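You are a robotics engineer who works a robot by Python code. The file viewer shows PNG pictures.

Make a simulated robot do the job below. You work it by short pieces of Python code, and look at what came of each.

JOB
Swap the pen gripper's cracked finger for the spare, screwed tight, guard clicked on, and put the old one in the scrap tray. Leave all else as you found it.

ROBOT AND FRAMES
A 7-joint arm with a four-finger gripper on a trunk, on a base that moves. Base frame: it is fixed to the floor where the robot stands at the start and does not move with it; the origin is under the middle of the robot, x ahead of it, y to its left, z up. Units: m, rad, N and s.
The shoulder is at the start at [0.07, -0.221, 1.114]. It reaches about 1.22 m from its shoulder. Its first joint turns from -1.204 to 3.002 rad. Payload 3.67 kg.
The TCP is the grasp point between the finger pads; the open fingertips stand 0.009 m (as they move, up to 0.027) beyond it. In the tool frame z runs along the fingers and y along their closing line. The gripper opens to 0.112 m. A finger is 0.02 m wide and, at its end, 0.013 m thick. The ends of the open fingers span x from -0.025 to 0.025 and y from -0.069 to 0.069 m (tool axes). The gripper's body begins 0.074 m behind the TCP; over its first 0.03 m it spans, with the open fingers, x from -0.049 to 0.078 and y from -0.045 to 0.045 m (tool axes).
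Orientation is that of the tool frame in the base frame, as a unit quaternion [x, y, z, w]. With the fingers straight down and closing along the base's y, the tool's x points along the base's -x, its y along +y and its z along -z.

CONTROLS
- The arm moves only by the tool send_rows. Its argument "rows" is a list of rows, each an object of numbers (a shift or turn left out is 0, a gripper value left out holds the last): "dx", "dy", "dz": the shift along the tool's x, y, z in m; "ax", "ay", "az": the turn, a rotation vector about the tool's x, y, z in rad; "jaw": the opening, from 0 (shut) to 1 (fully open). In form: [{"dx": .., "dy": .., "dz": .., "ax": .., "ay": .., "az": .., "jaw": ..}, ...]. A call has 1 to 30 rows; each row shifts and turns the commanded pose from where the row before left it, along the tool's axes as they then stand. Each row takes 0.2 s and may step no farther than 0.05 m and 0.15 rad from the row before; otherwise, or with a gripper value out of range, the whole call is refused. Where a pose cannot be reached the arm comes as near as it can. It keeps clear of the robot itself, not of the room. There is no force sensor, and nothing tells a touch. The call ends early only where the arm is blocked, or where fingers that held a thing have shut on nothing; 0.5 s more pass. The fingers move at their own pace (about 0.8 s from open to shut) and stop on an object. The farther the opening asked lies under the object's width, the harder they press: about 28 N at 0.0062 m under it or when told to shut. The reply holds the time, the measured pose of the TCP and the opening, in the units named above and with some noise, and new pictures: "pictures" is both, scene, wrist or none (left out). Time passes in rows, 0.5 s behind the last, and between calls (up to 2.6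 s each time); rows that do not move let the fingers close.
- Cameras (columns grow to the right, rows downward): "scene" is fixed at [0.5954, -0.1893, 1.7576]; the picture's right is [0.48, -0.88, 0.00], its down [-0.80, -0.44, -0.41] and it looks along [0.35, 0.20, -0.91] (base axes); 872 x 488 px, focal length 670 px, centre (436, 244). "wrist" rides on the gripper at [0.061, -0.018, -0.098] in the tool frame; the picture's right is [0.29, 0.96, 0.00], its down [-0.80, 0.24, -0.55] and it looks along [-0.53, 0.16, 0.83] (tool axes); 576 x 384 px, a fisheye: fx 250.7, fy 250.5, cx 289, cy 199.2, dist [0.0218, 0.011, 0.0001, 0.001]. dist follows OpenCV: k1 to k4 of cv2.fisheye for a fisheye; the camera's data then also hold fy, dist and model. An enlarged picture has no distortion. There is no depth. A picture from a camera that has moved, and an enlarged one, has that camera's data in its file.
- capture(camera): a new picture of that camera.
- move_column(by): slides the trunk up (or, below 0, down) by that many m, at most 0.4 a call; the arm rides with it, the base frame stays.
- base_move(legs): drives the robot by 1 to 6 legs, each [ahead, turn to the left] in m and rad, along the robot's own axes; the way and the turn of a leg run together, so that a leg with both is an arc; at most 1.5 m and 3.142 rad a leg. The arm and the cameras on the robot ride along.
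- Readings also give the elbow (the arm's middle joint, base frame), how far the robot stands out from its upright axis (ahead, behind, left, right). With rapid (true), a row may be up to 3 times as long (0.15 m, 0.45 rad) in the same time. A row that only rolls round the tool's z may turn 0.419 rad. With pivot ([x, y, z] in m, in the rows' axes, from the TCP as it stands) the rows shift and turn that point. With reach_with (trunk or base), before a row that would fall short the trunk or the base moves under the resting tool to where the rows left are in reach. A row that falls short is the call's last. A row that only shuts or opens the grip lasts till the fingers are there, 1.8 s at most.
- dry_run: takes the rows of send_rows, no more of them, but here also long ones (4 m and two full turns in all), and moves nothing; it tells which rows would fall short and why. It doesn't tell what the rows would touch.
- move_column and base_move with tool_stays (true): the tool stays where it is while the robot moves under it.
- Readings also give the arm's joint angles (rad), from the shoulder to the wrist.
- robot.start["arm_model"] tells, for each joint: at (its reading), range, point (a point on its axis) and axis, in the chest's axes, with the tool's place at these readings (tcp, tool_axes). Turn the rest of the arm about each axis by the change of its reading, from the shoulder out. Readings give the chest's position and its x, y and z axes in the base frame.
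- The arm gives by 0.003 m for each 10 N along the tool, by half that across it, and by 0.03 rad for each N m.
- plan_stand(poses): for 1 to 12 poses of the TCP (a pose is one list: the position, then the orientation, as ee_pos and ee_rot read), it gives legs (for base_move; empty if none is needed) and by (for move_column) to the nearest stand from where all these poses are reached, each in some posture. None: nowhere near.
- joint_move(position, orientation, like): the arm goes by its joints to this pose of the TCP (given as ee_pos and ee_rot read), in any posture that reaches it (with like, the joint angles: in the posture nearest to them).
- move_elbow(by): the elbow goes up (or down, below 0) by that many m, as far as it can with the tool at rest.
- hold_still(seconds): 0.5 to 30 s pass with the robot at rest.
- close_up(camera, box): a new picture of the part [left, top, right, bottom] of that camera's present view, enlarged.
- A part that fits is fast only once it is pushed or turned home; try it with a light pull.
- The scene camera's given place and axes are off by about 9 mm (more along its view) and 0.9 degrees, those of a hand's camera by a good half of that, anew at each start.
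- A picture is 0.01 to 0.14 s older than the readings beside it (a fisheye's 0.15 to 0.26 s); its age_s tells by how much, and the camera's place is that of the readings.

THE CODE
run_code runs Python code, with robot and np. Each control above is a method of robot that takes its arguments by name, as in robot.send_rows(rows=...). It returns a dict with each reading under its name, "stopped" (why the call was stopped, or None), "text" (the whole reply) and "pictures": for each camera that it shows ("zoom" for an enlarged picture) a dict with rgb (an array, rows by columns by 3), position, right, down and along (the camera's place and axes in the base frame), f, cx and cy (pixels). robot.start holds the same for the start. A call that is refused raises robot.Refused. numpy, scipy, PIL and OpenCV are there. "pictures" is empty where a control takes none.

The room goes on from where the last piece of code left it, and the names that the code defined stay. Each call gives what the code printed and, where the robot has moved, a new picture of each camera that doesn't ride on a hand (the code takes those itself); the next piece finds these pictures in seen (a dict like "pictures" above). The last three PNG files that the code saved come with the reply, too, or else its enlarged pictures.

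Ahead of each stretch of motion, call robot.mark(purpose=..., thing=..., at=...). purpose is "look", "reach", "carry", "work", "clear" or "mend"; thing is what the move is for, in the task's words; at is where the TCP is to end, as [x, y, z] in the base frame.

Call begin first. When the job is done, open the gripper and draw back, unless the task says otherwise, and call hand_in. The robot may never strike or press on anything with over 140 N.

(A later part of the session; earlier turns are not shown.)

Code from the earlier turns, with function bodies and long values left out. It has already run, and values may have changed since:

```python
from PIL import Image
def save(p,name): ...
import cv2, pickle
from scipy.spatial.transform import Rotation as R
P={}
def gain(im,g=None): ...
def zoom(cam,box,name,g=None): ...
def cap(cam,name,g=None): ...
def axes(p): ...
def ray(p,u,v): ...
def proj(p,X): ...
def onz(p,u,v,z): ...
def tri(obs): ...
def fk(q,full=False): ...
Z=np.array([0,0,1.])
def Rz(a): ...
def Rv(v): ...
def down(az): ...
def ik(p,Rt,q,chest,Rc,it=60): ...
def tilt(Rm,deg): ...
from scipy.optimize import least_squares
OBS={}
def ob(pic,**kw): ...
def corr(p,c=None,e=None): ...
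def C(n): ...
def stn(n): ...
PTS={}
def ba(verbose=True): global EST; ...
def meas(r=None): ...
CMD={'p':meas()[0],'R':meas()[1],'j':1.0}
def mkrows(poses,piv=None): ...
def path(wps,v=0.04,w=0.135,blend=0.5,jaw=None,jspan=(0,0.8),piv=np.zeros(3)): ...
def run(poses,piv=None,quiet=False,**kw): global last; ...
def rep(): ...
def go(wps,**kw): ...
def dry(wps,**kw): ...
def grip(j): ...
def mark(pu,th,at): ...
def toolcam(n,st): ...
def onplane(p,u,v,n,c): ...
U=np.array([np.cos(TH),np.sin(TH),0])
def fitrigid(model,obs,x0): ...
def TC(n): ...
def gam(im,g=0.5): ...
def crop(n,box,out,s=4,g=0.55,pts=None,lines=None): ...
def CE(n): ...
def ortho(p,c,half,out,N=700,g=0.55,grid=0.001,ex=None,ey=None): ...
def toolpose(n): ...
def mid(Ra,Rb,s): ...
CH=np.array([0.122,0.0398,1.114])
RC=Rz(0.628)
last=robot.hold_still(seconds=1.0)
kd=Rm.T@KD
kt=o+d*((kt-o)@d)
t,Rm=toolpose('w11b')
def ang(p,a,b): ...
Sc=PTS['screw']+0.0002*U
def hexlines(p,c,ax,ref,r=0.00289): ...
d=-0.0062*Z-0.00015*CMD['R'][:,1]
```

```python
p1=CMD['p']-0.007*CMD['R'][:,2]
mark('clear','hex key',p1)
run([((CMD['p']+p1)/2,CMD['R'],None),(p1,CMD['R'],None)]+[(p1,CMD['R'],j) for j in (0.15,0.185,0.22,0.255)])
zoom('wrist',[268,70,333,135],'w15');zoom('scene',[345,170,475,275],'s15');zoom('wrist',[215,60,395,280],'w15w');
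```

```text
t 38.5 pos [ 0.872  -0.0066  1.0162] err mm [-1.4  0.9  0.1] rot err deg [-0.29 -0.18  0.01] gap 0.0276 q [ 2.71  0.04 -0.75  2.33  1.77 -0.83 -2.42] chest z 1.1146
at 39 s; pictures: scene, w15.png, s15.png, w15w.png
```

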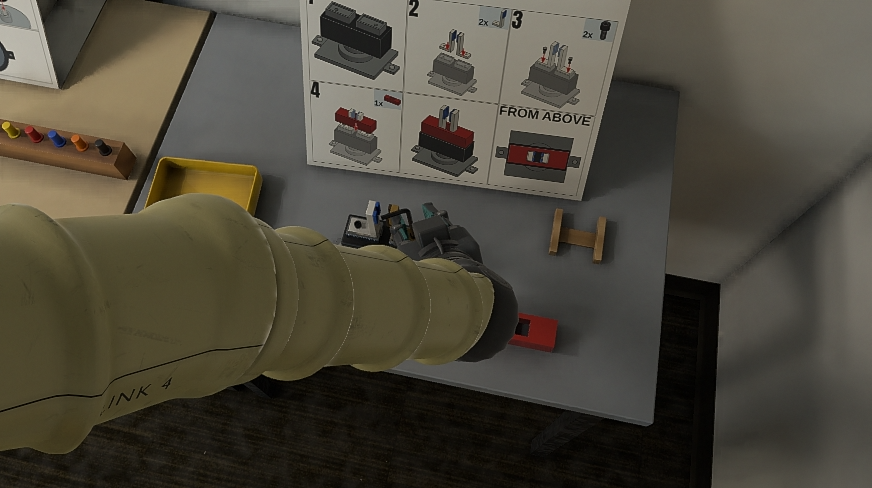

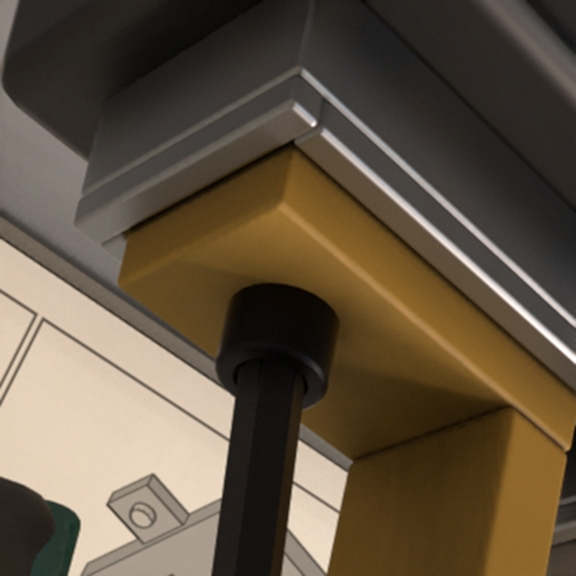

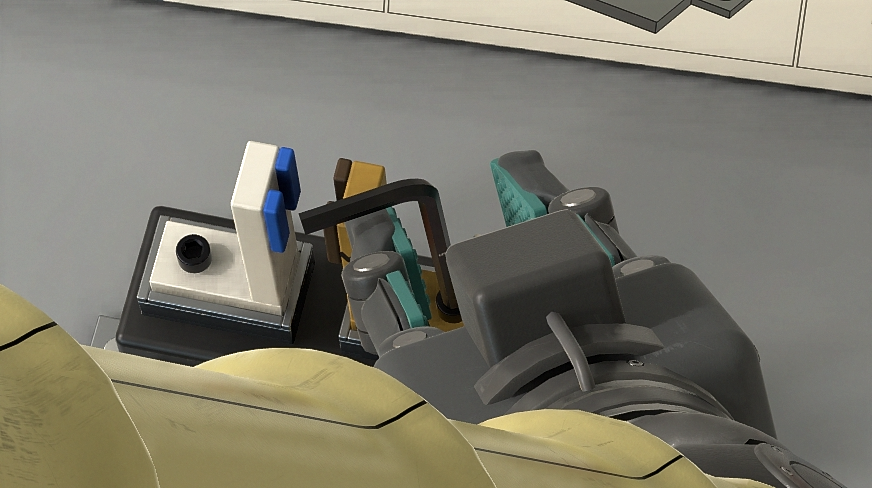

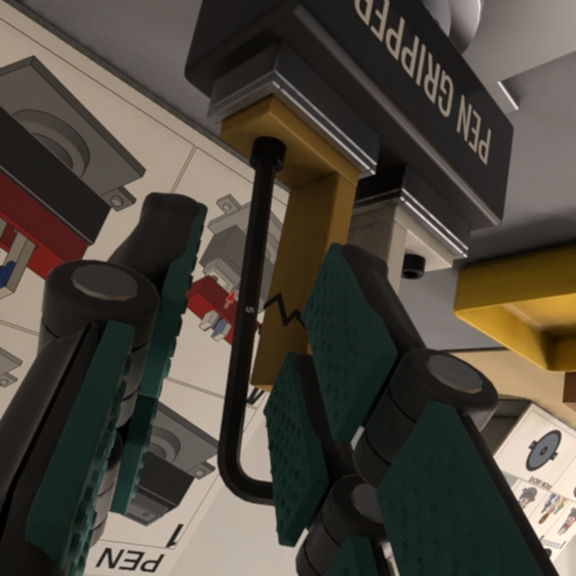

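```python
LK=0.092;SK=0.033
def keyR(x): return Rv([x[0],x[1],0])@Rz(x[2])   # columns: short leg, normal, up along long leg
def ldist(p,A,B,uv):
    a,b=proj(p,A),proj(p,B);d=(b-a)/np.linalg.norm(b-a);e=np.array(uv)-a;return d[0]*e[1]-d[1]*e[0]
def fitkey(tip,ends,longs,shorts,az0):
    def f(x):
        K=keyR(x);top=tip+LK*K[:,2];e=top+SK*K[:,0];r=[]
        for p,uv in ends:r+=list(proj(p,e)-uv)
        r+=[ldist(p,tip,top,uv) for p,uv in longs]+[ldist(p,top,e,uv) for p,uv in shorts];return r
    s=least_squares(f,[0,0,np.radians(az0)]);print('res',np.round(s.fun,1),'deg',np.degrees(s.x));return keyR(s.x)
tip=Sc-0.0034*Z
K=fitkey(tip,[(C('s15'),(302,223))],[(C('s15'),(431,215)),(C('w15w'),(229.5,450)),(C('w15w'),(250,300))],[(C('s15'),(395,195))],138)
K13=fitkey(tip,[(C('s13'),(319,196))],[(C('s13'),(444,190))],[(C('s13'),(405,170))],138)
print(K,tip+LK*K[:,2])
KT=np.array([0.012,0.0003,0.0953])
RT=np.array([-K[:,0],K[:,1],-K[:,2]]).T
pT=tip-RT@KT
print(pT,np.linalg.det(RT))
w=[(CMD['p']-0.03*CMD['R'][:,2],None),(np.array([0.868,0.0,1.085]),mid(CMD['R'],RT,0.45)),(pT+0.045*Z,RT)]
q=np.array(last['joint angles'])
top=tip+LK*K[:,2];keypts=np.array([tip+K[:,2]*s for s in np.linspace(0,LK,24)]+[top+K[:,0]*s for s in np.linspace(0,SK,10)])
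def handdist(p_,R_,gap,pts):
    X=(pts-p_)@R_;h=gap/2;out=[]
    for lo,hi in [([-.027,h,-.012],[.027,h+.017,.028]),([-.028,h,-.075],[.028,max(h+.024,.04),-.012])]:
        Y=X.copy();Y[:,1]=abs(Y[:,1]);out.append(np.linalg.norm(np.maximum(0,np.maximum(np.array(lo)-Y,Y-np.array(hi))),axis=1).min())
    out.append(np.linalg.norm(np.maximum(0,np.maximum(np.array([-.055,-.045,-.2])-X,X-np.array([.08,.045,-.074]))),axis=1).min())
    return min(out)
for p_,R_,_ in path(w,v=0.02):
    q,e=ik(p_,R_,q,CH,RC);print(np.round(p_,3),np.round(q,2),round(e,4),round(handdist(p_,R_,0.028,keypts),4))
dry(w,v=0.02)
```

```text
res [-0.7  0.2 -1.2  0.6 -1.  -0.1] deg [ -0.1766  -5.5613 135.7928]
res [-0.2  0.1 -0.4 -0.1] deg [ -0.1547  -0.1981 137.637 ]
[[-0.7133 -0.6941 -0.0969]
 [ 0.6971 -0.7169  0.0031]
 [-0.0716 -0.0654  0.9953]] [0.8838 0.0168 1.0373]
[0.8751 0.0254 1.0398] 1.0
[ 0.868 -0.014  1.024] [ 2.73  0.04 -0.77  2.34  1.73 -0.84 -2.4 ] 0.0 0.0052
[ 0.861 -0.021  1.037] [ 2.75  0.03 -0.79  2.34  1.67 -0.84 -2.38] 0.0 0.0049
[ 0.861 -0.019  1.046] [ 2.76  0.01 -0.8   2.31  1.56 -0.85 -2.37] 0.0 0.0082
[ 0.862 -0.015  1.055] [ 2.75 -0.02 -0.81  2.27  1.45 -0.86 -2.37] 0.0 0.0118
[ 0.864 -0.011  1.063] [ 2.74 -0.05 -0.81  2.24  1.35 -0.88 -2.37] 0.0 0.0158
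[ 0.866 -0.006  1.072] [ 2.73 -0.08 -0.81  2.2   1.25 -0.91 -2.38] 0.0 0.0186
[ 0.867 -0.002  1.08 ] [ 2.72 -0.11 -0.81  2.17  1.16 -0.93 -2.4 ] 0.0 0.0228
[0.868 0.002 1.085] [ 2.71 -0.14 -0.81  2.14  1.09 -0.95 -2.44] 0.0 0.025
[0.869 0.005 1.085] [ 2.69 -0.16 -0.81  2.11  1.02 -0.95 -2.48] 0.0 0.024
[0.871 0.009 1.085] [ 2.68 -0.18 -0.8   2.09  0.96 -0.95 -2.53] 0.0 0.0231
[0.872 0.013 1.085] [ 2.66 -0.2  -0.79  2.07  0.9  -0.95 -2.59] 0.0 0.0228
[0.873 0.016 1.085] [ 2.65 -0.23 -0.78  2.06  0.84 -0.95 -2.64] 0.0 0.0231
[0.874 0.02  1.085] [ 2.64 -0.25 -0.77  2.04  0.79 -0.94 -2.7 ] 0.0 0.0236
[0.875 0.024 1.085] [ 2.63 -0.28 -0.76  2.03  0.74 -0.92 -2.75] 0.0 0.023
[0.875 0.025 1.085] [ 2.62 -0.29 -0.76  2.03  0.71 -0.91 -2.78] 0.0 0.0228
every row is in reach
at 39 s; pictures: scene
```

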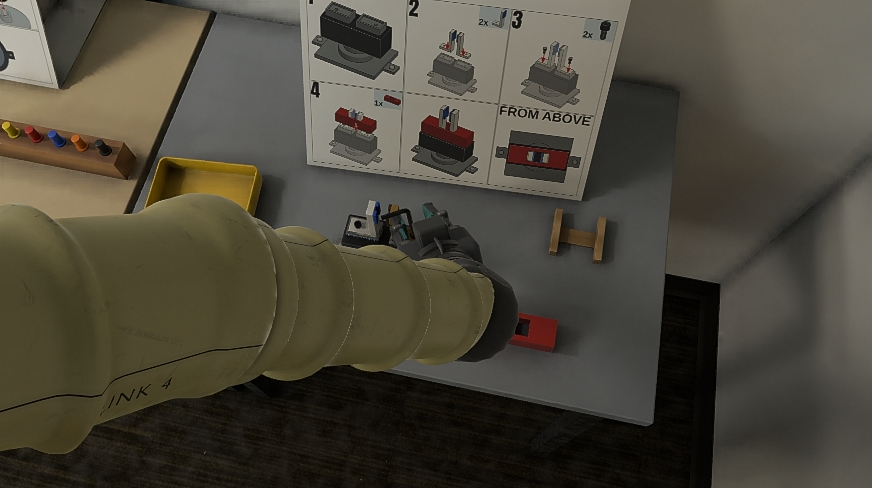

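```python
CMD['p']=CMD['p']+[-0.0014,0.0005,0.0];CMD['R']=Rv(np.radians([-0.22,-0.15,0.05]))@CMD['R']
KT=np.array([0.012,0.0003,0.099]);pT=tip-RT@KT
hz=np.array([np.cos(np.radians(228)),np.sin(np.radians(228)),0])
w=[(CMD['p']-0.02*CMD['R'][:,2]+0.012*hz,None),(np.array([0.866,-0.003,1.08]),mid(CMD['R'],RT,0.45)),(pT+0.04*K[:,2],RT)]
mark('reach','hex key',pT)
pp=path(w,v=0.02)
pp+=[(pT+s*K[:,2],RT,None) for s in (0.03,0.016,0.005,0)]
print([round(handdist(a,b,0.028,keypts),4) for a,b,_ in pp])
run(pp)
zoom('wrist',[205,80,385,280],'w16');zoom('scene',[345,150,495,275],'s16');
```

```text
[np.float64(0.008), np.float64(0.0122), np.float64(0.0106), np.float64(0.0107), np.float64(0.0123), np.float64(0.0151), np.float64(0.0193), np.float64(0.0213), np.float64(0.0202), np.float64(0.0193), np.float64(0.019), np.float64(0.0194), np.float64(0.0206), np.float64(0.0225), np.float64(0.0234), np.float64(0.0164), np.float64(0.0137), np.float64(0.0137), np.float64(0.0137)]
t 42.8 pos [0.8732 0.0263 1.0446] err mm [-1.6  0.9  1.2] rot err deg [-0.04 -0.17 -0.04] gap 0.0276 q [ 2.69 -0.13 -0.58  2.06  0.51 -0.72 -2.6 ] chest z 1.115
at 43 s; pictures: scene, w16.png, s16.png
```

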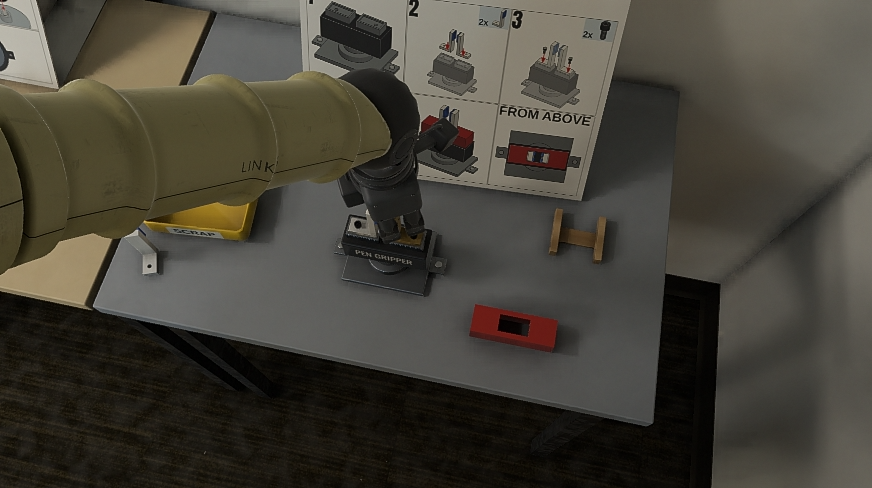

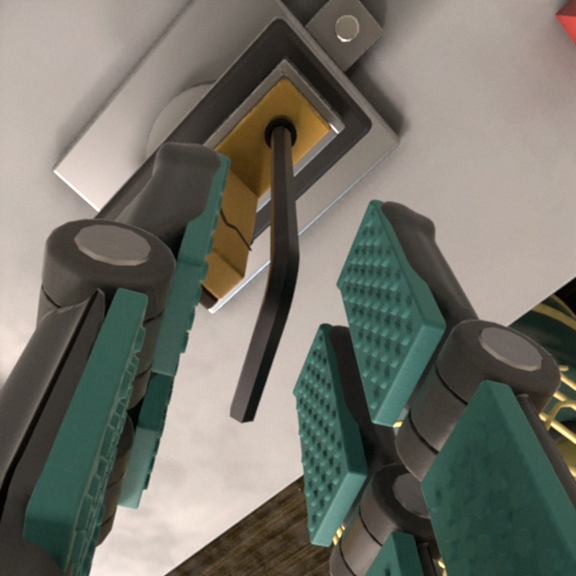

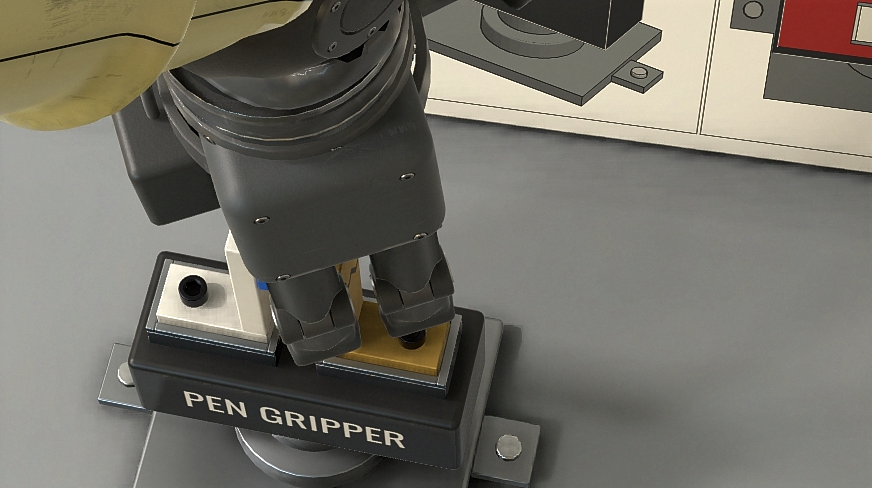

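```python
ob('w16',screw=(280.5,135),boltR=(347,28),plBR=(55,171),fFR=(329,127.5),fBR=(284,77),yf=(244,279))
ob('s16',yf=None) if False else None
ba(False);print(PTS['screw'],Sc)
t,Rm=toolpose('w16');print(t-CMD['p'],np.degrees(R.from_matrix(Rm@CMD['R'].T).as_rotvec()))
tip=PTS['screw']-0.0034*Z
K=fitkey(tip,[(C('s15'),(302,223)),(CE('w16'),(243,414))],[(C('s15'),(431,215)),(C('w15w'),(229.5,450)),(CE('w16'),(284.5,220))],[(C('s15'),(395,195)),(CE('w16'),(276,300))],138)
print('tip',Rm.T@(tip-t),'top',Rm.T@(tip+LK*K[:,2]-t),'end',Rm.T@(tip+LK*K[:,2]+SK*K[:,0]-t))
print(onplane(TC('w16'),229,157,[1,0,0],0.0243),onplane(TC('w16'),372,202,[1,0,0],0.0243))
```

```text
{'scene': array([-0.0081, -0.0026,  0.0023, -0.0165,  0.0016,  0.0013]), 'wrist': array([-0.0003, -0.0032, -0.0008, -0.0089,  0.0034,  0.0064])} sd [0.0018 0.0019 0.0015 0.0021 0.002  0.0015 0.0003 0.0005 0.0007 0.0014 0.0013 0.0016]
rms 15.976231969955025 [('plFR', 'w0grip', np.float64(3.2)), ('plBR', 'w2grip', np.float64(2.0)), ('plBR', 's0grip', np.float64(2.6)), ('plBR', 'w16', np.float64(203.7)), ('fFR', 's8', np.float64(3.1)), ('fFR', 'w16', np.float64(3.3)), ('t8c', 's8h', np.float64(2.2))]
[0.8927 0.0158 0.9493] [0.8927 0.0165 0.9491]
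[-0.0007 -0.0001 -0.0002] [-0.0304 -0.1726  0.0499]
res [ 0.8  1.7 -1.4 -0.4 -1.7  0.9 -1.4 -0.8  1.3] deg [ -0.3897  -5.1159 137.3365]
tip [0.0127 0.0004 0.0987] top [ 0.0132 -0.0005  0.0067] end [-0.0198  0.0003  0.0065]
[ 0.0243 -0.0147  0.0273] [0.0243 0.0144 0.0252]
at 43 s; pictures: none, as the robot has not moved
```

```python
del OBS['plBR']['w16'];del OBS['fFR']
ba(False);Sc=PTS['screw'].copy();print(Sc)
t,Rm=toolpose('w16');tip=Sc-0.0034*Z;KT=Rm.T@(tip-t);print(KT)
CMD['p']=t.copy();CMD['R']=mid(CMD['R'],Rm,0.7)
mark('work','hex key in the screw',CMD['p'])
grip(0.0)
zoom('wrist',[205,80,385,280],'w17a')
RV=down(317.5);pV=tip-RV@KT
go([(pV,RV)],piv=KT,w=0.04)
zoom('wrist',[205,80,385,280],'w17');zoom('wrist',[260,95,325,160],'w17b');
print(last['text'])
for a in (0.3,):
    try: print(robot.dry_run(rows=[{'az':-a}],pivot=[float(x) for x in KT])['text'])
    except Exception as e: print(e)
```

```text
{'scene': array([-0.009 , -0.0023,  0.0028, -0.0162,  0.0027,  0.0006]), 'wrist': array([-0.0001, -0.0035, -0.0005, -0.0102,  0.0031,  0.0053])} sd [0.0018 0.0019 0.0015 0.0021 0.002  0.0015 0.0003 0.0005 0.0007 0.0014 0.0013 0.0016]
rms 0.7547682847779978 [('plFR', 'w0grip', np.float64(3.1)), ('plBR', 'w2grip', np.float64(2.2)), ('t8c', 's8h', np.float64(2.1))]
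[0.8925 0.0158 0.9496]
[0.0129 0.0007 0.0983]
t 43.3 pos [0.8749 0.0248 1.0427] err mm [ 0.9 -0.6 -0.4] rot err deg [-0.23 -0.13 -0.03] gap 0.005 q [ 2.69 -0.13 -0.58  2.06  0.5  -0.72 -2.6 ] chest z 1.115
t 44.4 pos [0.8845 0.0243 1.0451] err mm [ 1.  -0.7  0.6] rot err deg [-0.17  0.19  0.05] gap 0.005 q [ 2.65 -0.11 -0.6   1.98  0.47 -0.86 -2.61] chest z 1.1151
time_s: 44.4
ee_pos: [0.8845, 0.0243, 1.0451]
ee_rot: [0.932, -0.362, -0.001, 0.002]
finger_gap: 0.005
joint angles: [2.653, -0.106, -0.6, 1.983, 0.468, -0.855, -2.606]
elbow: [0.5081, 0.0875, 1.5594]
joints allow a turn about the tool's z of: [0.698, -1.745]
trunk travel left (down, up): [-0.562, 0.278]
robot x, y, heading: [0.1182, 0.0386, 0.63]
stands out: [0.679, 0.28, 0.3, 0.542]
chest position: [0.122, 0.0394, 1.1151]
chest axes: [[0.8093, 0.5874, 0.0], [-0.5874, 0.8093, 0.0003], [0.0002, -0.0003, 1.0]]
every row is in reach
at 44 s; pictures: scene, w17a.png, w17.png, w17b.png
```

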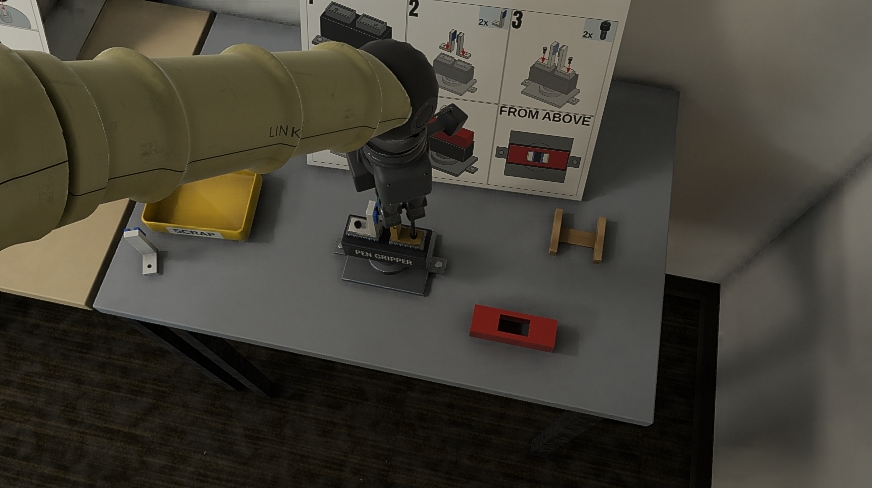

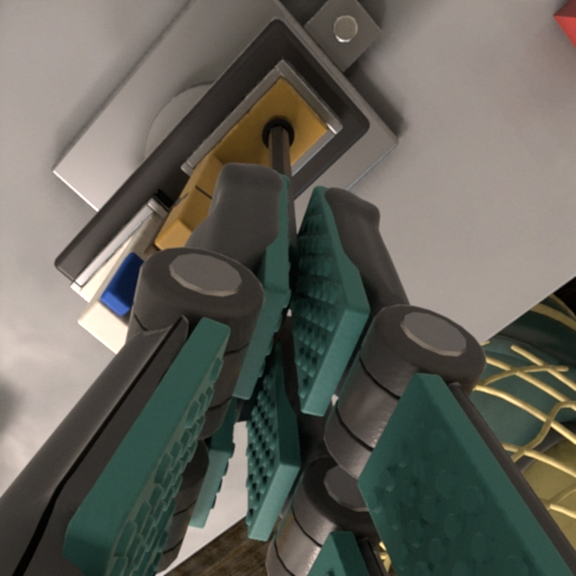

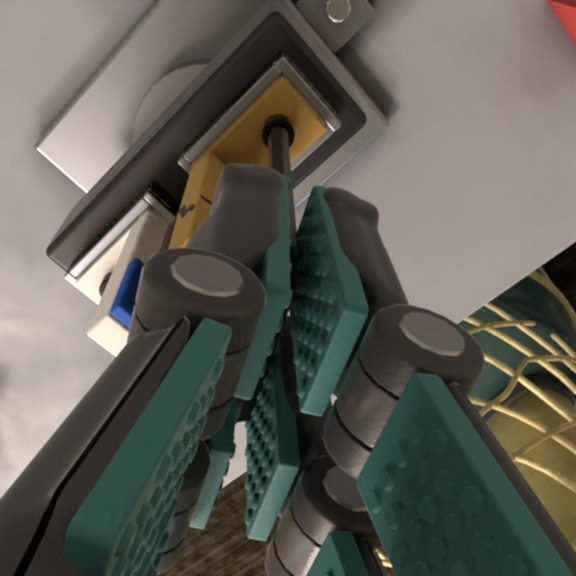

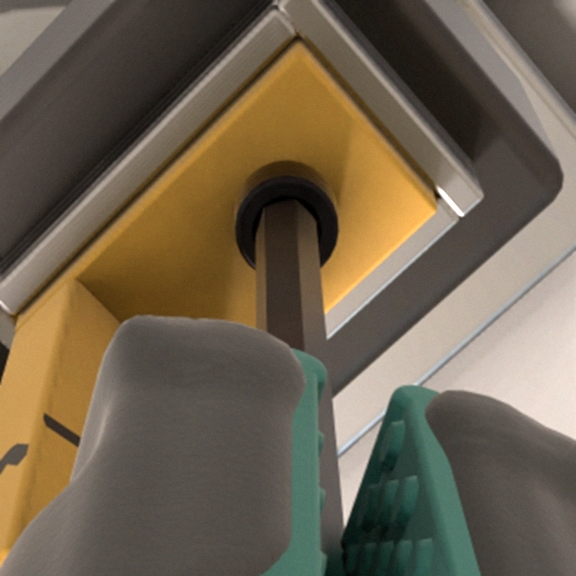

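```python
pv=[float(x) for x in KT]
for rows in ([{'az':0.35}]*17,[{'az':-0.15}]*14):
    print(robot.dry_run(rows=rows,pivot=pv)['text']);print(robot.dry_run(rows=rows)['text'])
zoom('scene',[372,195,454,265],'s17');
```

```text
would fall short: row 17 (row 17: the arm would meet the robot's body; short by 0.002 m and 0.122 rad; another posture of the arm reaches the last pose; with reach_with the robot looks for a place from which the rows are in reach)
would fall short: row 17 (row 17: the arm would meet the robot's body; short by 0.0 m and 0.122 rad; another posture of the arm reaches the last pose; with reach_with the robot looks for a place from which the rows are in reach)
would fall short: row 13, 14 (row 13: joint 7 at its end (1 is at the shoulder); short by 0.001 m and 0.087 rad; another posture of the arm reaches the last pose; with reach_with the robot looks for a place from which the rows are in reach)
would fall short: row 13, 14 (row 13: joint 7 at its end (1 is at the shoulder); short by 0.0 m and 0.07 rad; another posture of the arm reaches the last pose; with reach_with the robot looks for a place from which the rows are in reach)
at 44 s; pictures: scene, s17.png
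```

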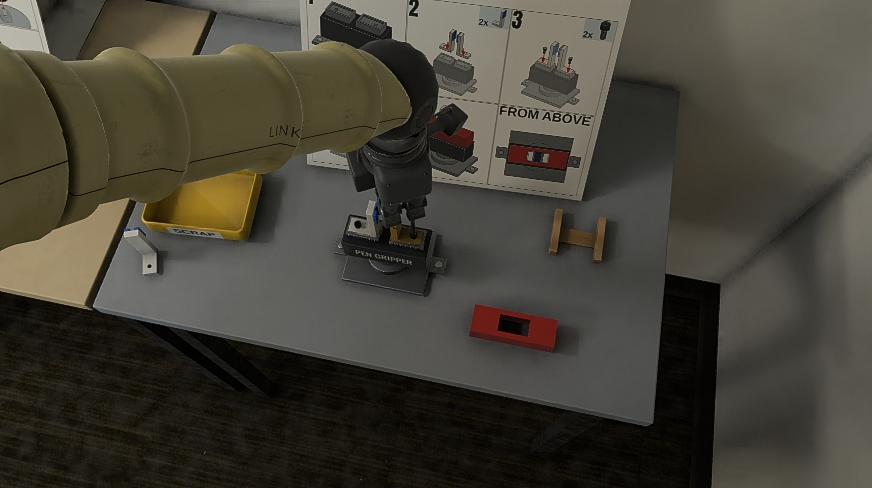

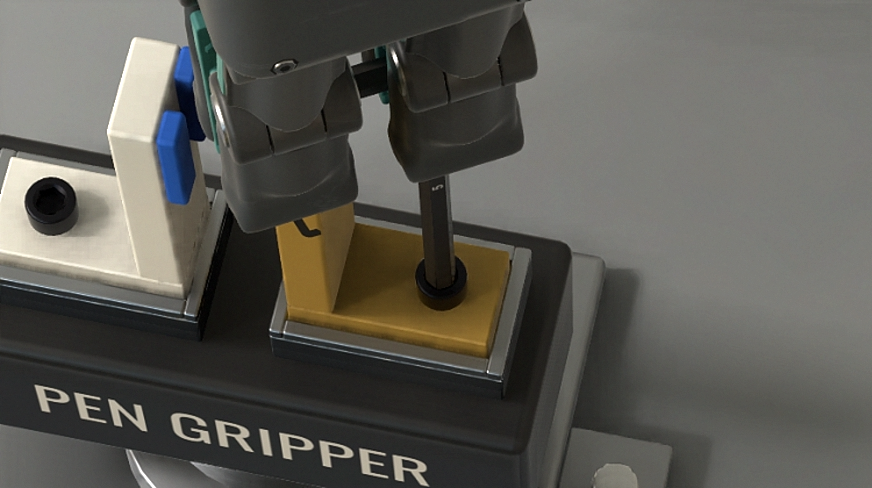

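```python
ST={'az':317.5,'tip':tip.copy()}
def kpose(az,tp): 
    Rm=down(az);return (np.array(tp)-Rm@KT,Rm,None)
def vmove(dz,steps,dxy=(0,0)):
    t0=ST['tip'].copy();t1=t0+[dxy[0],dxy[1],dz];ST['tip']=t1
    return [kpose(ST['az'],t0+(t1-t0)*s) for s in steps]
def roll(az1,step=22.5,dz=0,first=None):
    a0=ST['az'];t0=ST['tip'].copy();D=abs(az1-a0)
    first=first or [step*0.55];rest=D-sum(first)
    n=max(1,int(np.ceil(rest/step+0.45)));ws=np.ones(n);ws[-1]=0.55
    ss=np.cumsum(np.r_[first,ws/ws.sum()*rest])/D
    ST['az']=az1;ST['tip']=t0+[0,0,dz]
    return [kpose(a0+(az1-a0)*s,t0+[0,0,dz*s]) for s in ss]
def look2(n):
    zoom('wrist',[260,85,325,150],'w'+n);zoom('scene',[372,195,454,265],'s'+n)
    a=cv2.resize(gain(gam(P['w'+n]['rgb'][200:420,190:390],0.55)),None,fx=3,fy=3,interpolation=cv2.INTER_CUBIC)
    b=cv2.resize(gain(gam(P['s'+n]['rgb'][215:325,390:490],0.55)),None,fx=6,fy=6,interpolation=cv2.INTER_CUBIC)
    import os;os.remove('w'+n+'.png');os.remove('s'+n+'.png')
    Image.fromarray(np.hstack([a,b])).save('L'+n+'.png')
look2('18')
pp=vmove(0.006,[0.5,1,1])+roll(17.5)+vmove(-0.001,[1])
mark('work','hex key on the screw',pp[-1][0])
run(pp,piv=KT);look2('19')
```

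```text
Traceback (most recent call last):
  File "code45", line 24, in <module>
    run(pp,piv=KT);look2('19')
    ~~~^^^^^^^^^^^
  File "code11", line 44, in run
    last=robot.send_rows(rows=mkrows(ch,piv),**kw)
Refused: row 4 steps farther than a row can; nothing moved
at 44 s; pictures: scene, L18.png
```

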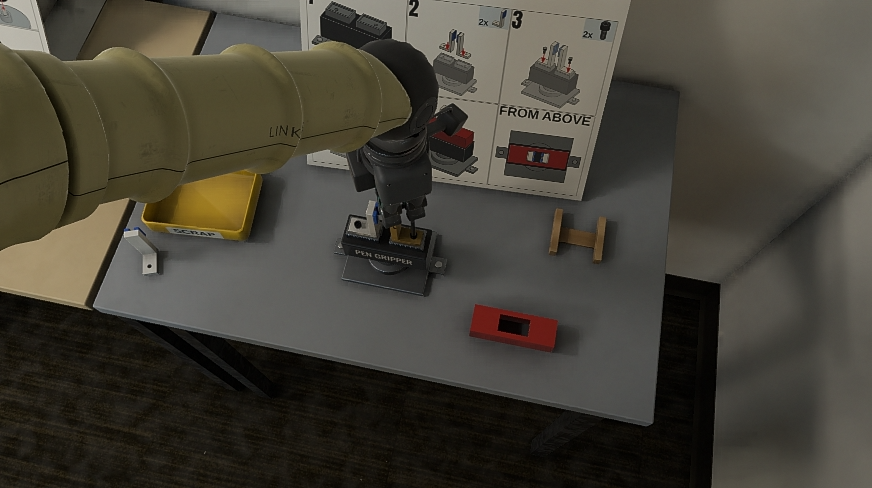

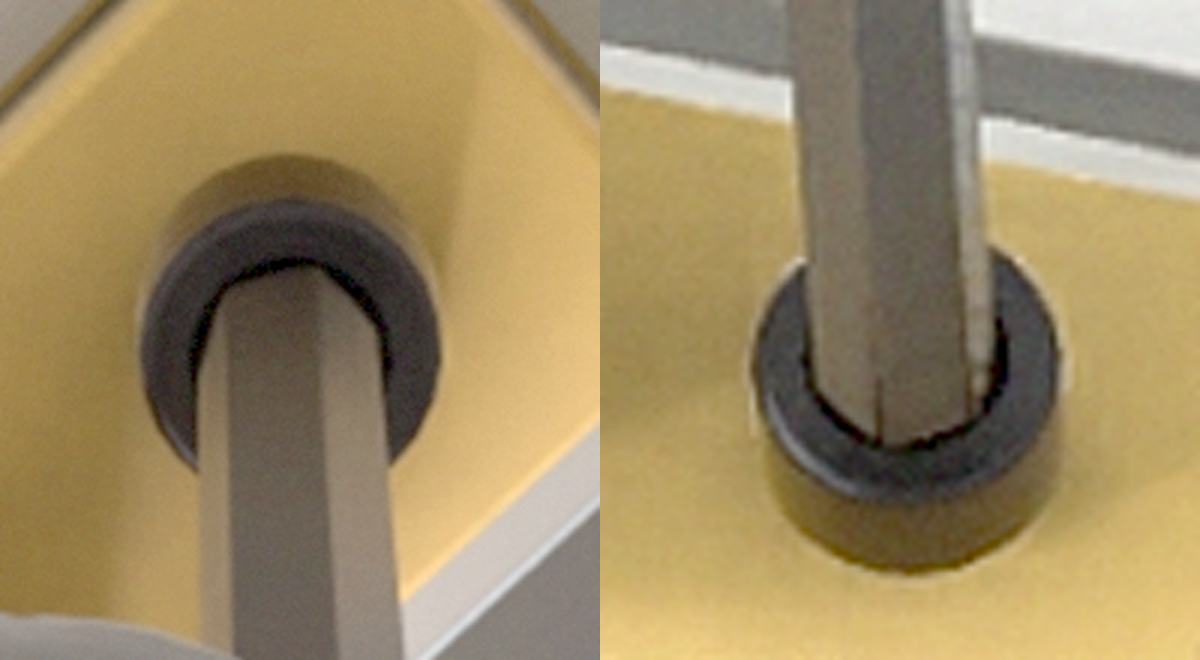

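```python
ST={'az':317.5,'tip':tip.copy()}
pp=vmove(0.006,[0.5,1,1])+roll(17.5,step=19)+vmove(-0.001,[1])
mark('work','hex key on the screw',pp[-1][0])
run(pp,piv=KT,rapid=True);look2('19')
```

```text
t 49.0 pos [0.882 0.013 1.05 ] err mm [2.  0.4 0.5] rot err deg [0.23 0.03 0.11] gap 0.005 q [ 2.55 -0.24 -0.78  2.    0.71 -0.96  2.4 ] chest z 1.1151
at 49 s; pictures: scene, L19.png
```

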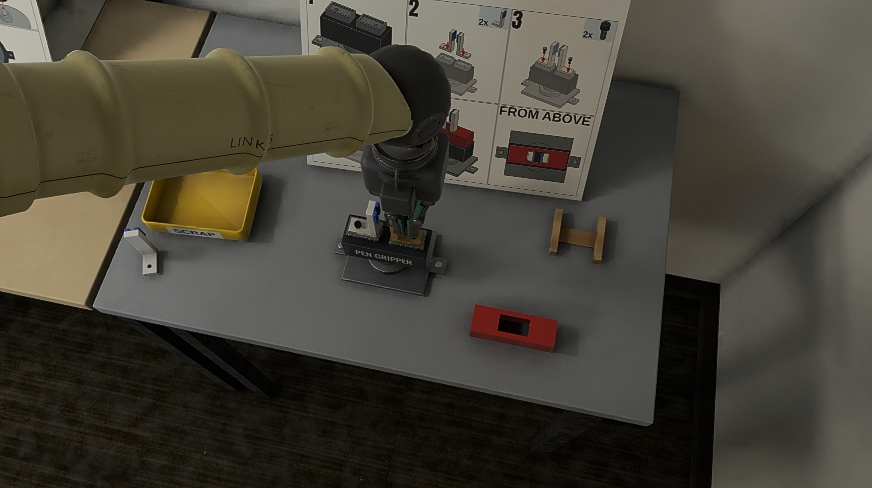

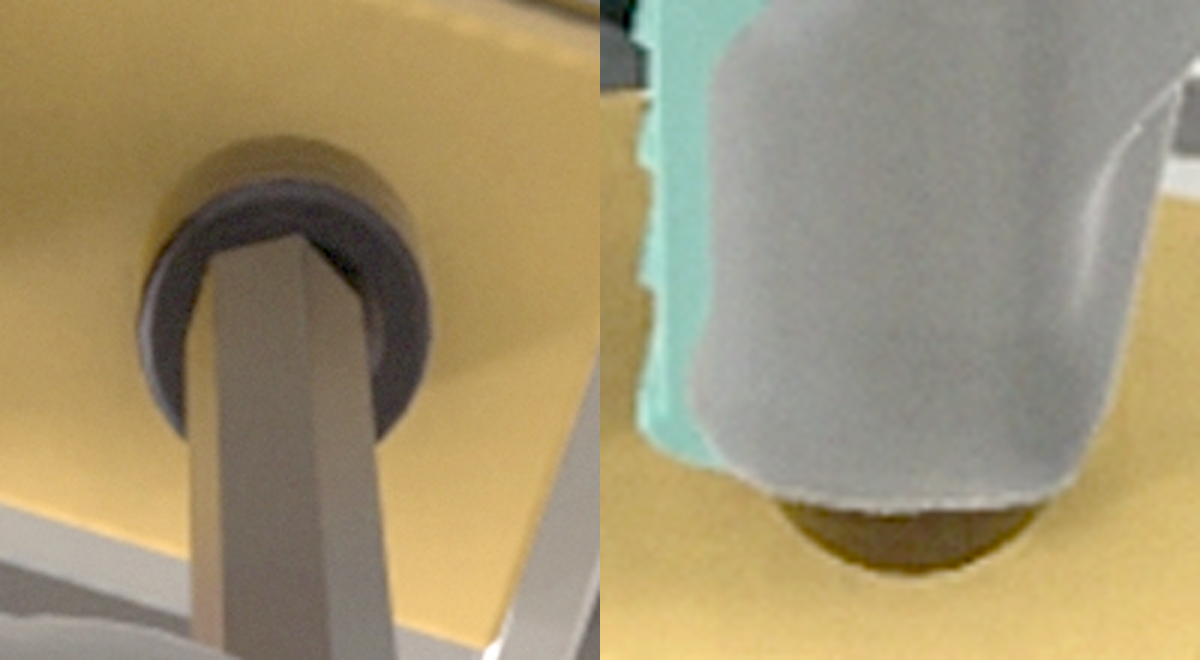

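```python
def L2(x,y): return (190+x/3,200+y/3)
tc=TC('w19')
kt2=onplane(tc,*L2(275,319.5),[0,0,1],KT[2]);sc2=onplane(tc,*L2(285.5,327),[0,0,1],KT[2]+0.0016)
print(KT,kt2,sc2,sc2-kt2)
def circ(p,c,r,ax=np.array([0,0,1.]),n=24):
    e=np.cross(ax,[0.3,1,0.2]);e/=np.linalg.norm(e)
    pts=[proj(p,c+Rv(ax*2*np.pi*i/n)@e*r) for i in range(n+1)];return list(zip(pts[:-1],pts[1:]))
crop('w19',[210,230,360,380],'a',5,lines=circ(tc,sc2,0.005)+circ(tc,sc2+[0,0,0.006],0.005)+hexlines(tc,kt2,np.array([0,0,1.]),np.array([1.,0,0])))
```

```text
[0.0129 0.0007 0.0983] [ 0.0128 -0.0005  0.0983] [0.0123 0.     0.0999] [-0.0006  0.0006  0.0016]
at 49 s; pictures: a.png
```

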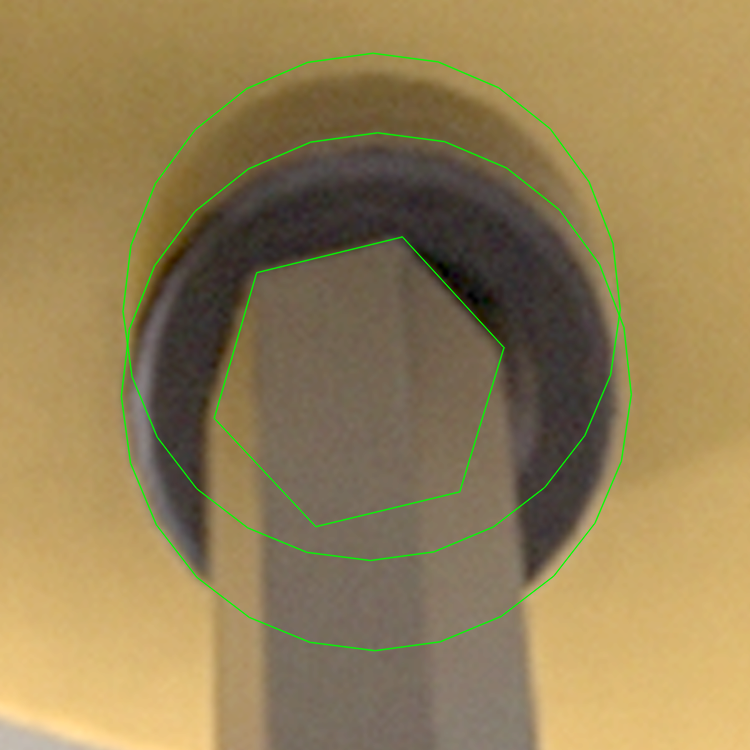

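```python
KT=np.array([0.0128,-0.0001,0.0983]);KTV=kt2.copy()
ST['tip']=CMD['p']+CMD['R']@KT
off=CMD['R']@np.array([-0.00065,0.0006,0])
pp=vmove(-0.0005,[1,1],off[:2])+vmove(-0.005,[0.35,0.7,1])
mark('work','screw of the cracked finger',pp[-1][0])
run(pp,piv=KT);look2('20');print(ST)
```

```text
t 50.4 pos [0.8805 0.0114 1.0442] err mm [ 1.  -0.4  0.2] rot err deg [ 0.    0.   -0.25] gap 0.005 q [ 2.54 -0.24 -0.77  2.    0.72 -0.96  2.4 ] chest z 1.1152
{'az': 17.5, 'tip': array([0.8917, 0.0158, 0.9457])}
at 50 s; pictures: scene, L20.png
```

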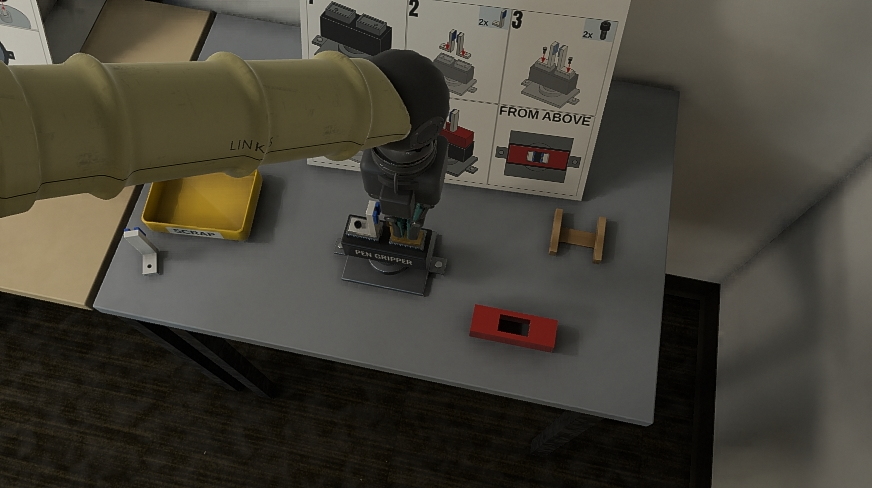

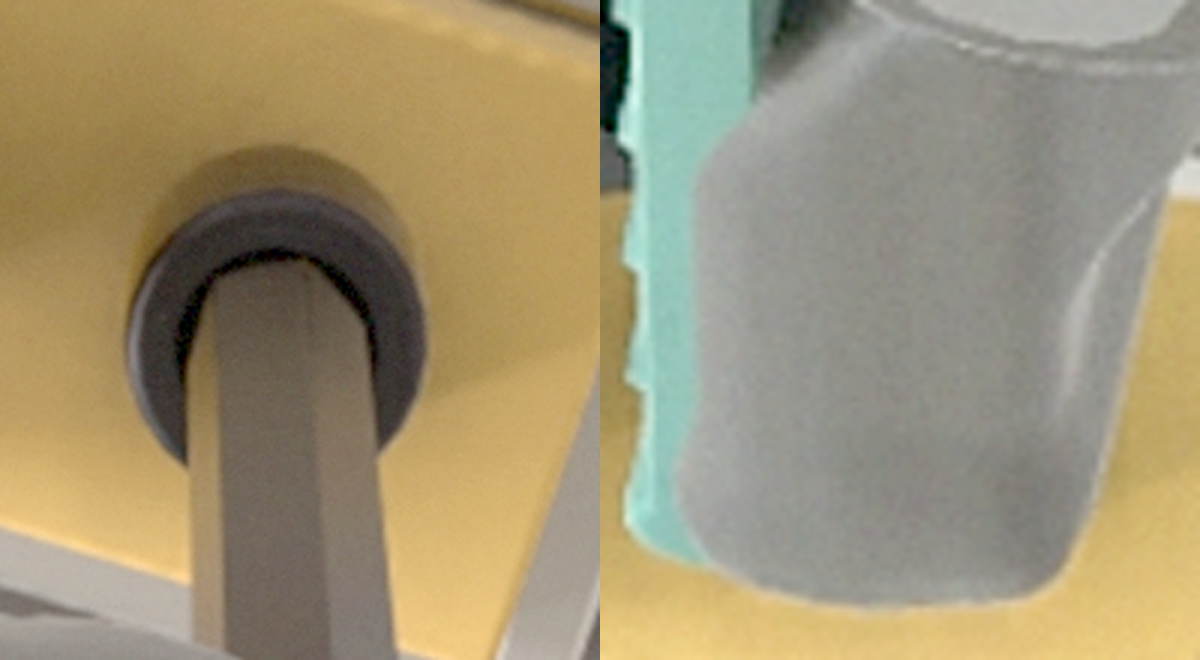

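```python
TIP0=ST['tip'].copy()
pp=roll(33.5,step=4,first=[3])
mark('work','screw of the cracked finger',pp[-1][0])
run(pp,piv=KT);look2('21');zoom('wrist',[205,80,385,280],'w21w');
```

```text
t 51.7 pos [0.8831 0.0082 1.0462] err mm [ 2.  -0.4  2.2] rot err deg [ 0.26  0.32 -0.04] gap 0.005 q [ 2.58 -0.19 -0.72  2.    0.64 -0.92  2.18] chest z 1.1151
at 52 s; pictures: scene, L21.png, w21w.png
```

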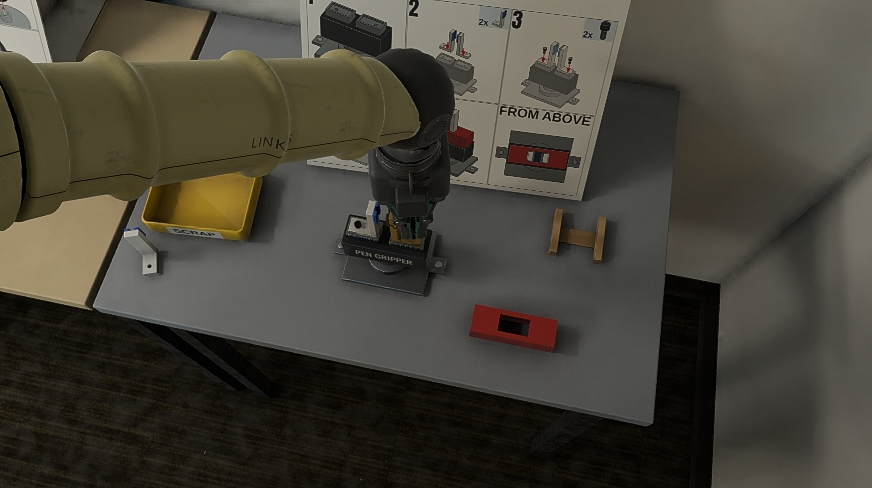

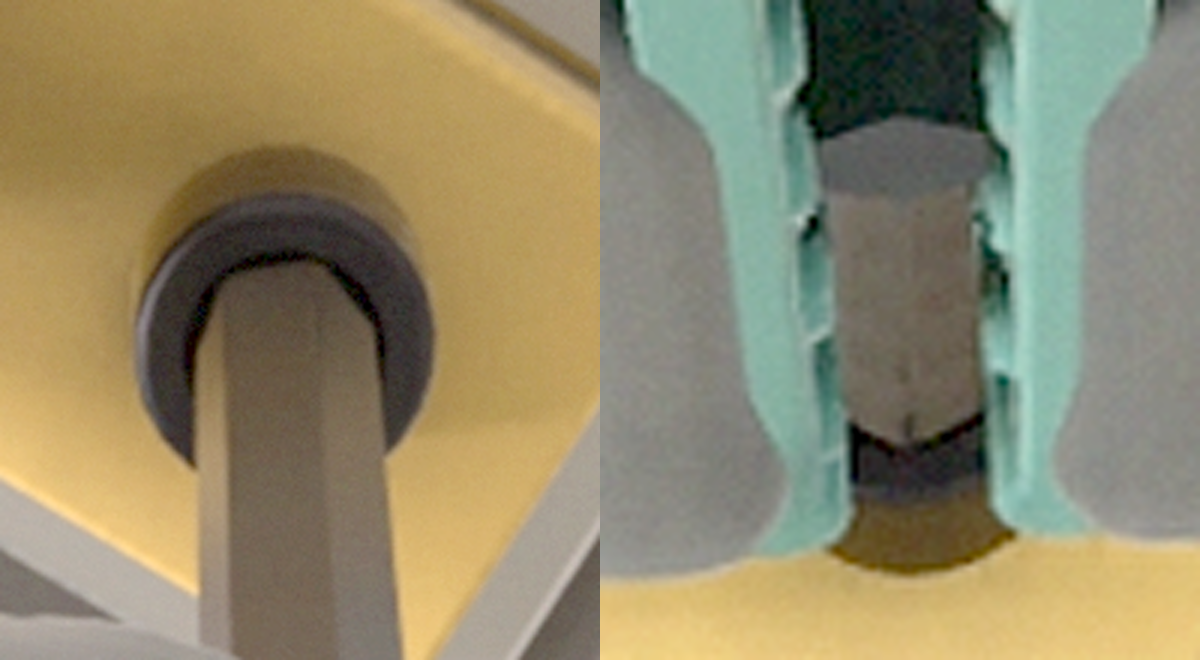

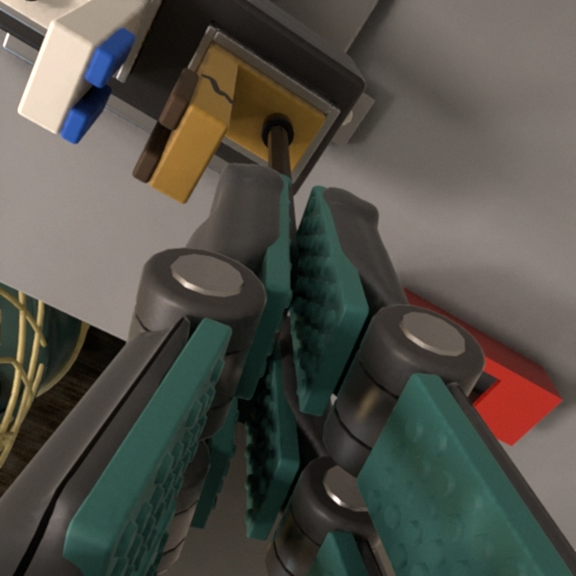

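```python
pp=roll(322.5,step=17,dz=0.0009)
mark('work','screw of the cracked finger',pp[-1][0])
run(pp,piv=KT,rapid=True);look2('22')
```

```text
t 55.7 pos [0.8837 0.0215 1.0476] err mm [ 2.2 -2.   2.7] rot err deg [ 0.33 -0.11 -0.2 ] gap 0.005 q [ 2.92  0.86  0.09  1.99 -0.96 -1.15 -1.45] chest z 1.1137
at 56 s; pictures: scene, L22.png
```

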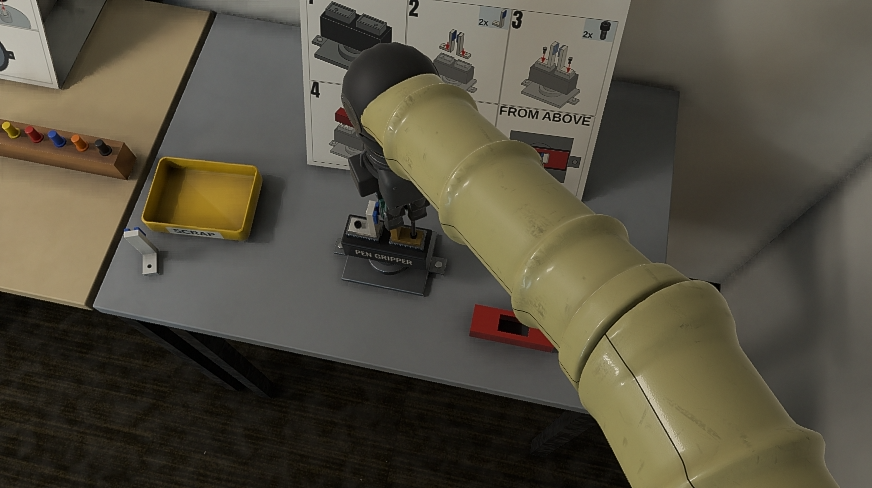

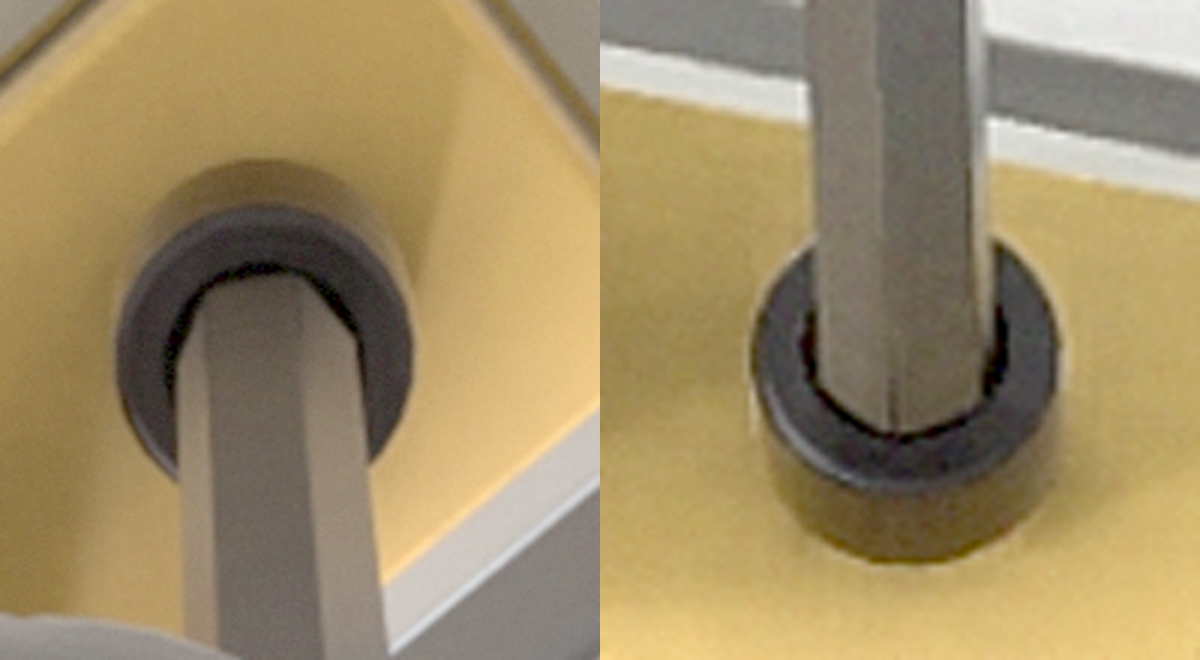

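```python
pp=vmove(0.006,[0.5,1,1])+roll(17.5,step=19)+vmove(-0.001,[1])
mark('work','screw of the cracked finger',pp[-1][0])
run(pp,piv=KT,rapid=True);print(last['chest axes'][2]);look2('23')
t,Rm=toolpose('w23');print(t-CMD['p'],np.degrees(R.from_matrix(Rm@CMD['R'].T).as_rotvec()))
```

```text
t 60.2 pos [0.8813 0.0108 1.0506] err mm [ 1.8 -1.   0.7] rot err deg [ 0.1   0.13 -0.01] gap 0.005 q [ 2.55 -0.24 -0.78  2.    0.71 -0.97  2.4 ] chest z 1.1134
[0.0005, -0.0005, 1.0]
[ 0.0015 -0.0008  0.0018] [-0.1059  0.2024  0.1211]
at 60 s; pictures: scene, L23.png
```

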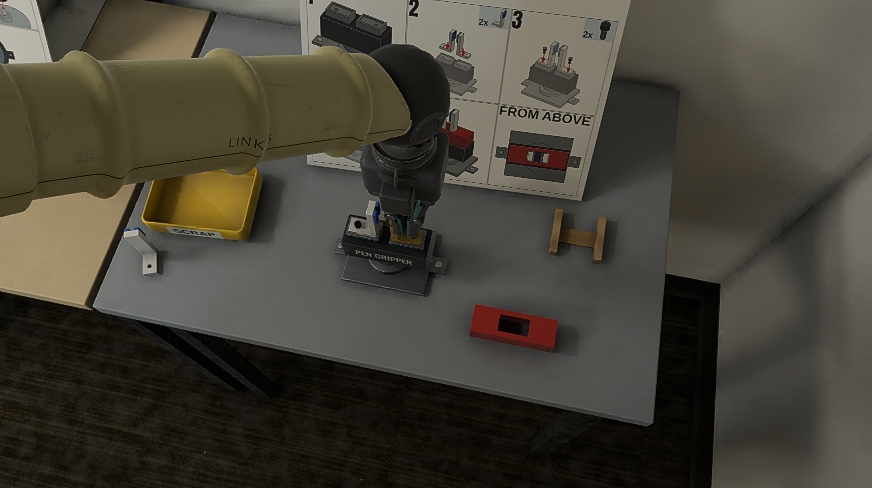

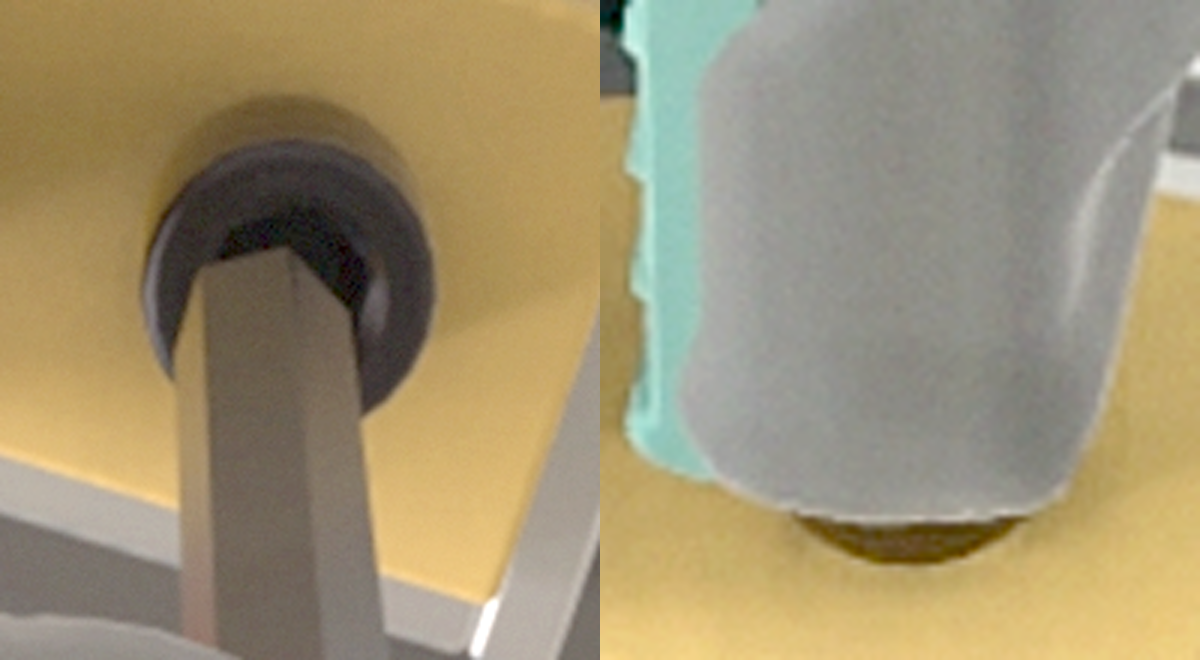

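```python
from scipy.ndimage import map_coordinates, gaussian_filter
import os
def edgefit(ch,segs,rng,d=1.5,sign=1,ret=False):
    pts=[];nr=[]
    for a,b in segs:
        L=np.linalg.norm(b-a);n=max(1,int(L/1.5));tv=(b-a)/L
        for s in (np.arange(n)+.5)/n: pts.append(a+(b-a)*s);nr.append([tv[1],-tv[0]])
    pts=np.array(pts);nr=np.array(nr);best=np.zeros(2)
    for r_,st in ((rng,1.0),(1.0,0.2)):
        g=np.arange(-r_,r_+1e-6,st);S=np.array(np.meshgrid(g,g)).reshape(2,-1).T+best
        A=pts[None]+S[:,None]
        v=sign*(map_coordinates(ch,[(A+d*nr)[...,1],(A+d*nr)[...,0]],order=1)-map_coordinates(ch,[(A-d*nr)[...,1],(A-d*nr)[...,0]],order=1))
        sc=np.tanh(v/0.25).mean(1);best=S[sc.argmax()]
    return best,sc.max()
EZ=np.array([0,0,1.]);EX=np.array([1.,0,0])
def servo(n,gap=0.0016,new=True,show=True):
    if new: zoom('wrist',[260,85,325,150],n);os.remove(n+'.png')
    tc=TC(n);ch=gaussian_filter(np.log(P[n]['rgb'][...,0].astype(float)+8),0.8)
    H=hexlines(tc,KTV,EZ,EX);H=[H[i] for i in (4,5,0)]
    s,q1=edgefit(ch,H,16,sign=-1)
    k=onplane(tc,*(proj(tc,KTV)+s),EZ,KT[2])
    c0=KTV+[0,0,gap];cu=proj(tc,c0);Cc=[e for e in circ(tc,c0,0.0048,n=48) if (e[0][1]-cu[1])<25]
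    s2,q2=edgefit(ch,Cc,30)
    c=onplane(tc,*(cu+s2),EZ,c0[2])
    if show: crop(n,[200,215,370,385],'F'+n,3,lines=circ(tc,c,0.0048)+hexlines(tc,k,EZ,EX))
    print(n,'key',np.round(k*1e3,2),'off',np.round((c-k)[:2]*1e3,2),'q',round(q1,2),round(q2,2))
    return k,(c-k)*[1,1,0],min(q1,q2)
servo('w19',new=False);servo('w23',new=False);servo('w24');
```

```text
w19 key [12.78 -0.63 98.3 ] off [-0.62  0.56] q 0.99 0.93
w23 key [12.3 -0.9 98.3] off [1.1 0.6] q 0.99 0.93
w24 key [12.3 -0.9 98.3] off [1.1 0.6] q 0.99 0.93
at 60 s; pictures: Fw19.png, Fw23.png, Fw24.png
```

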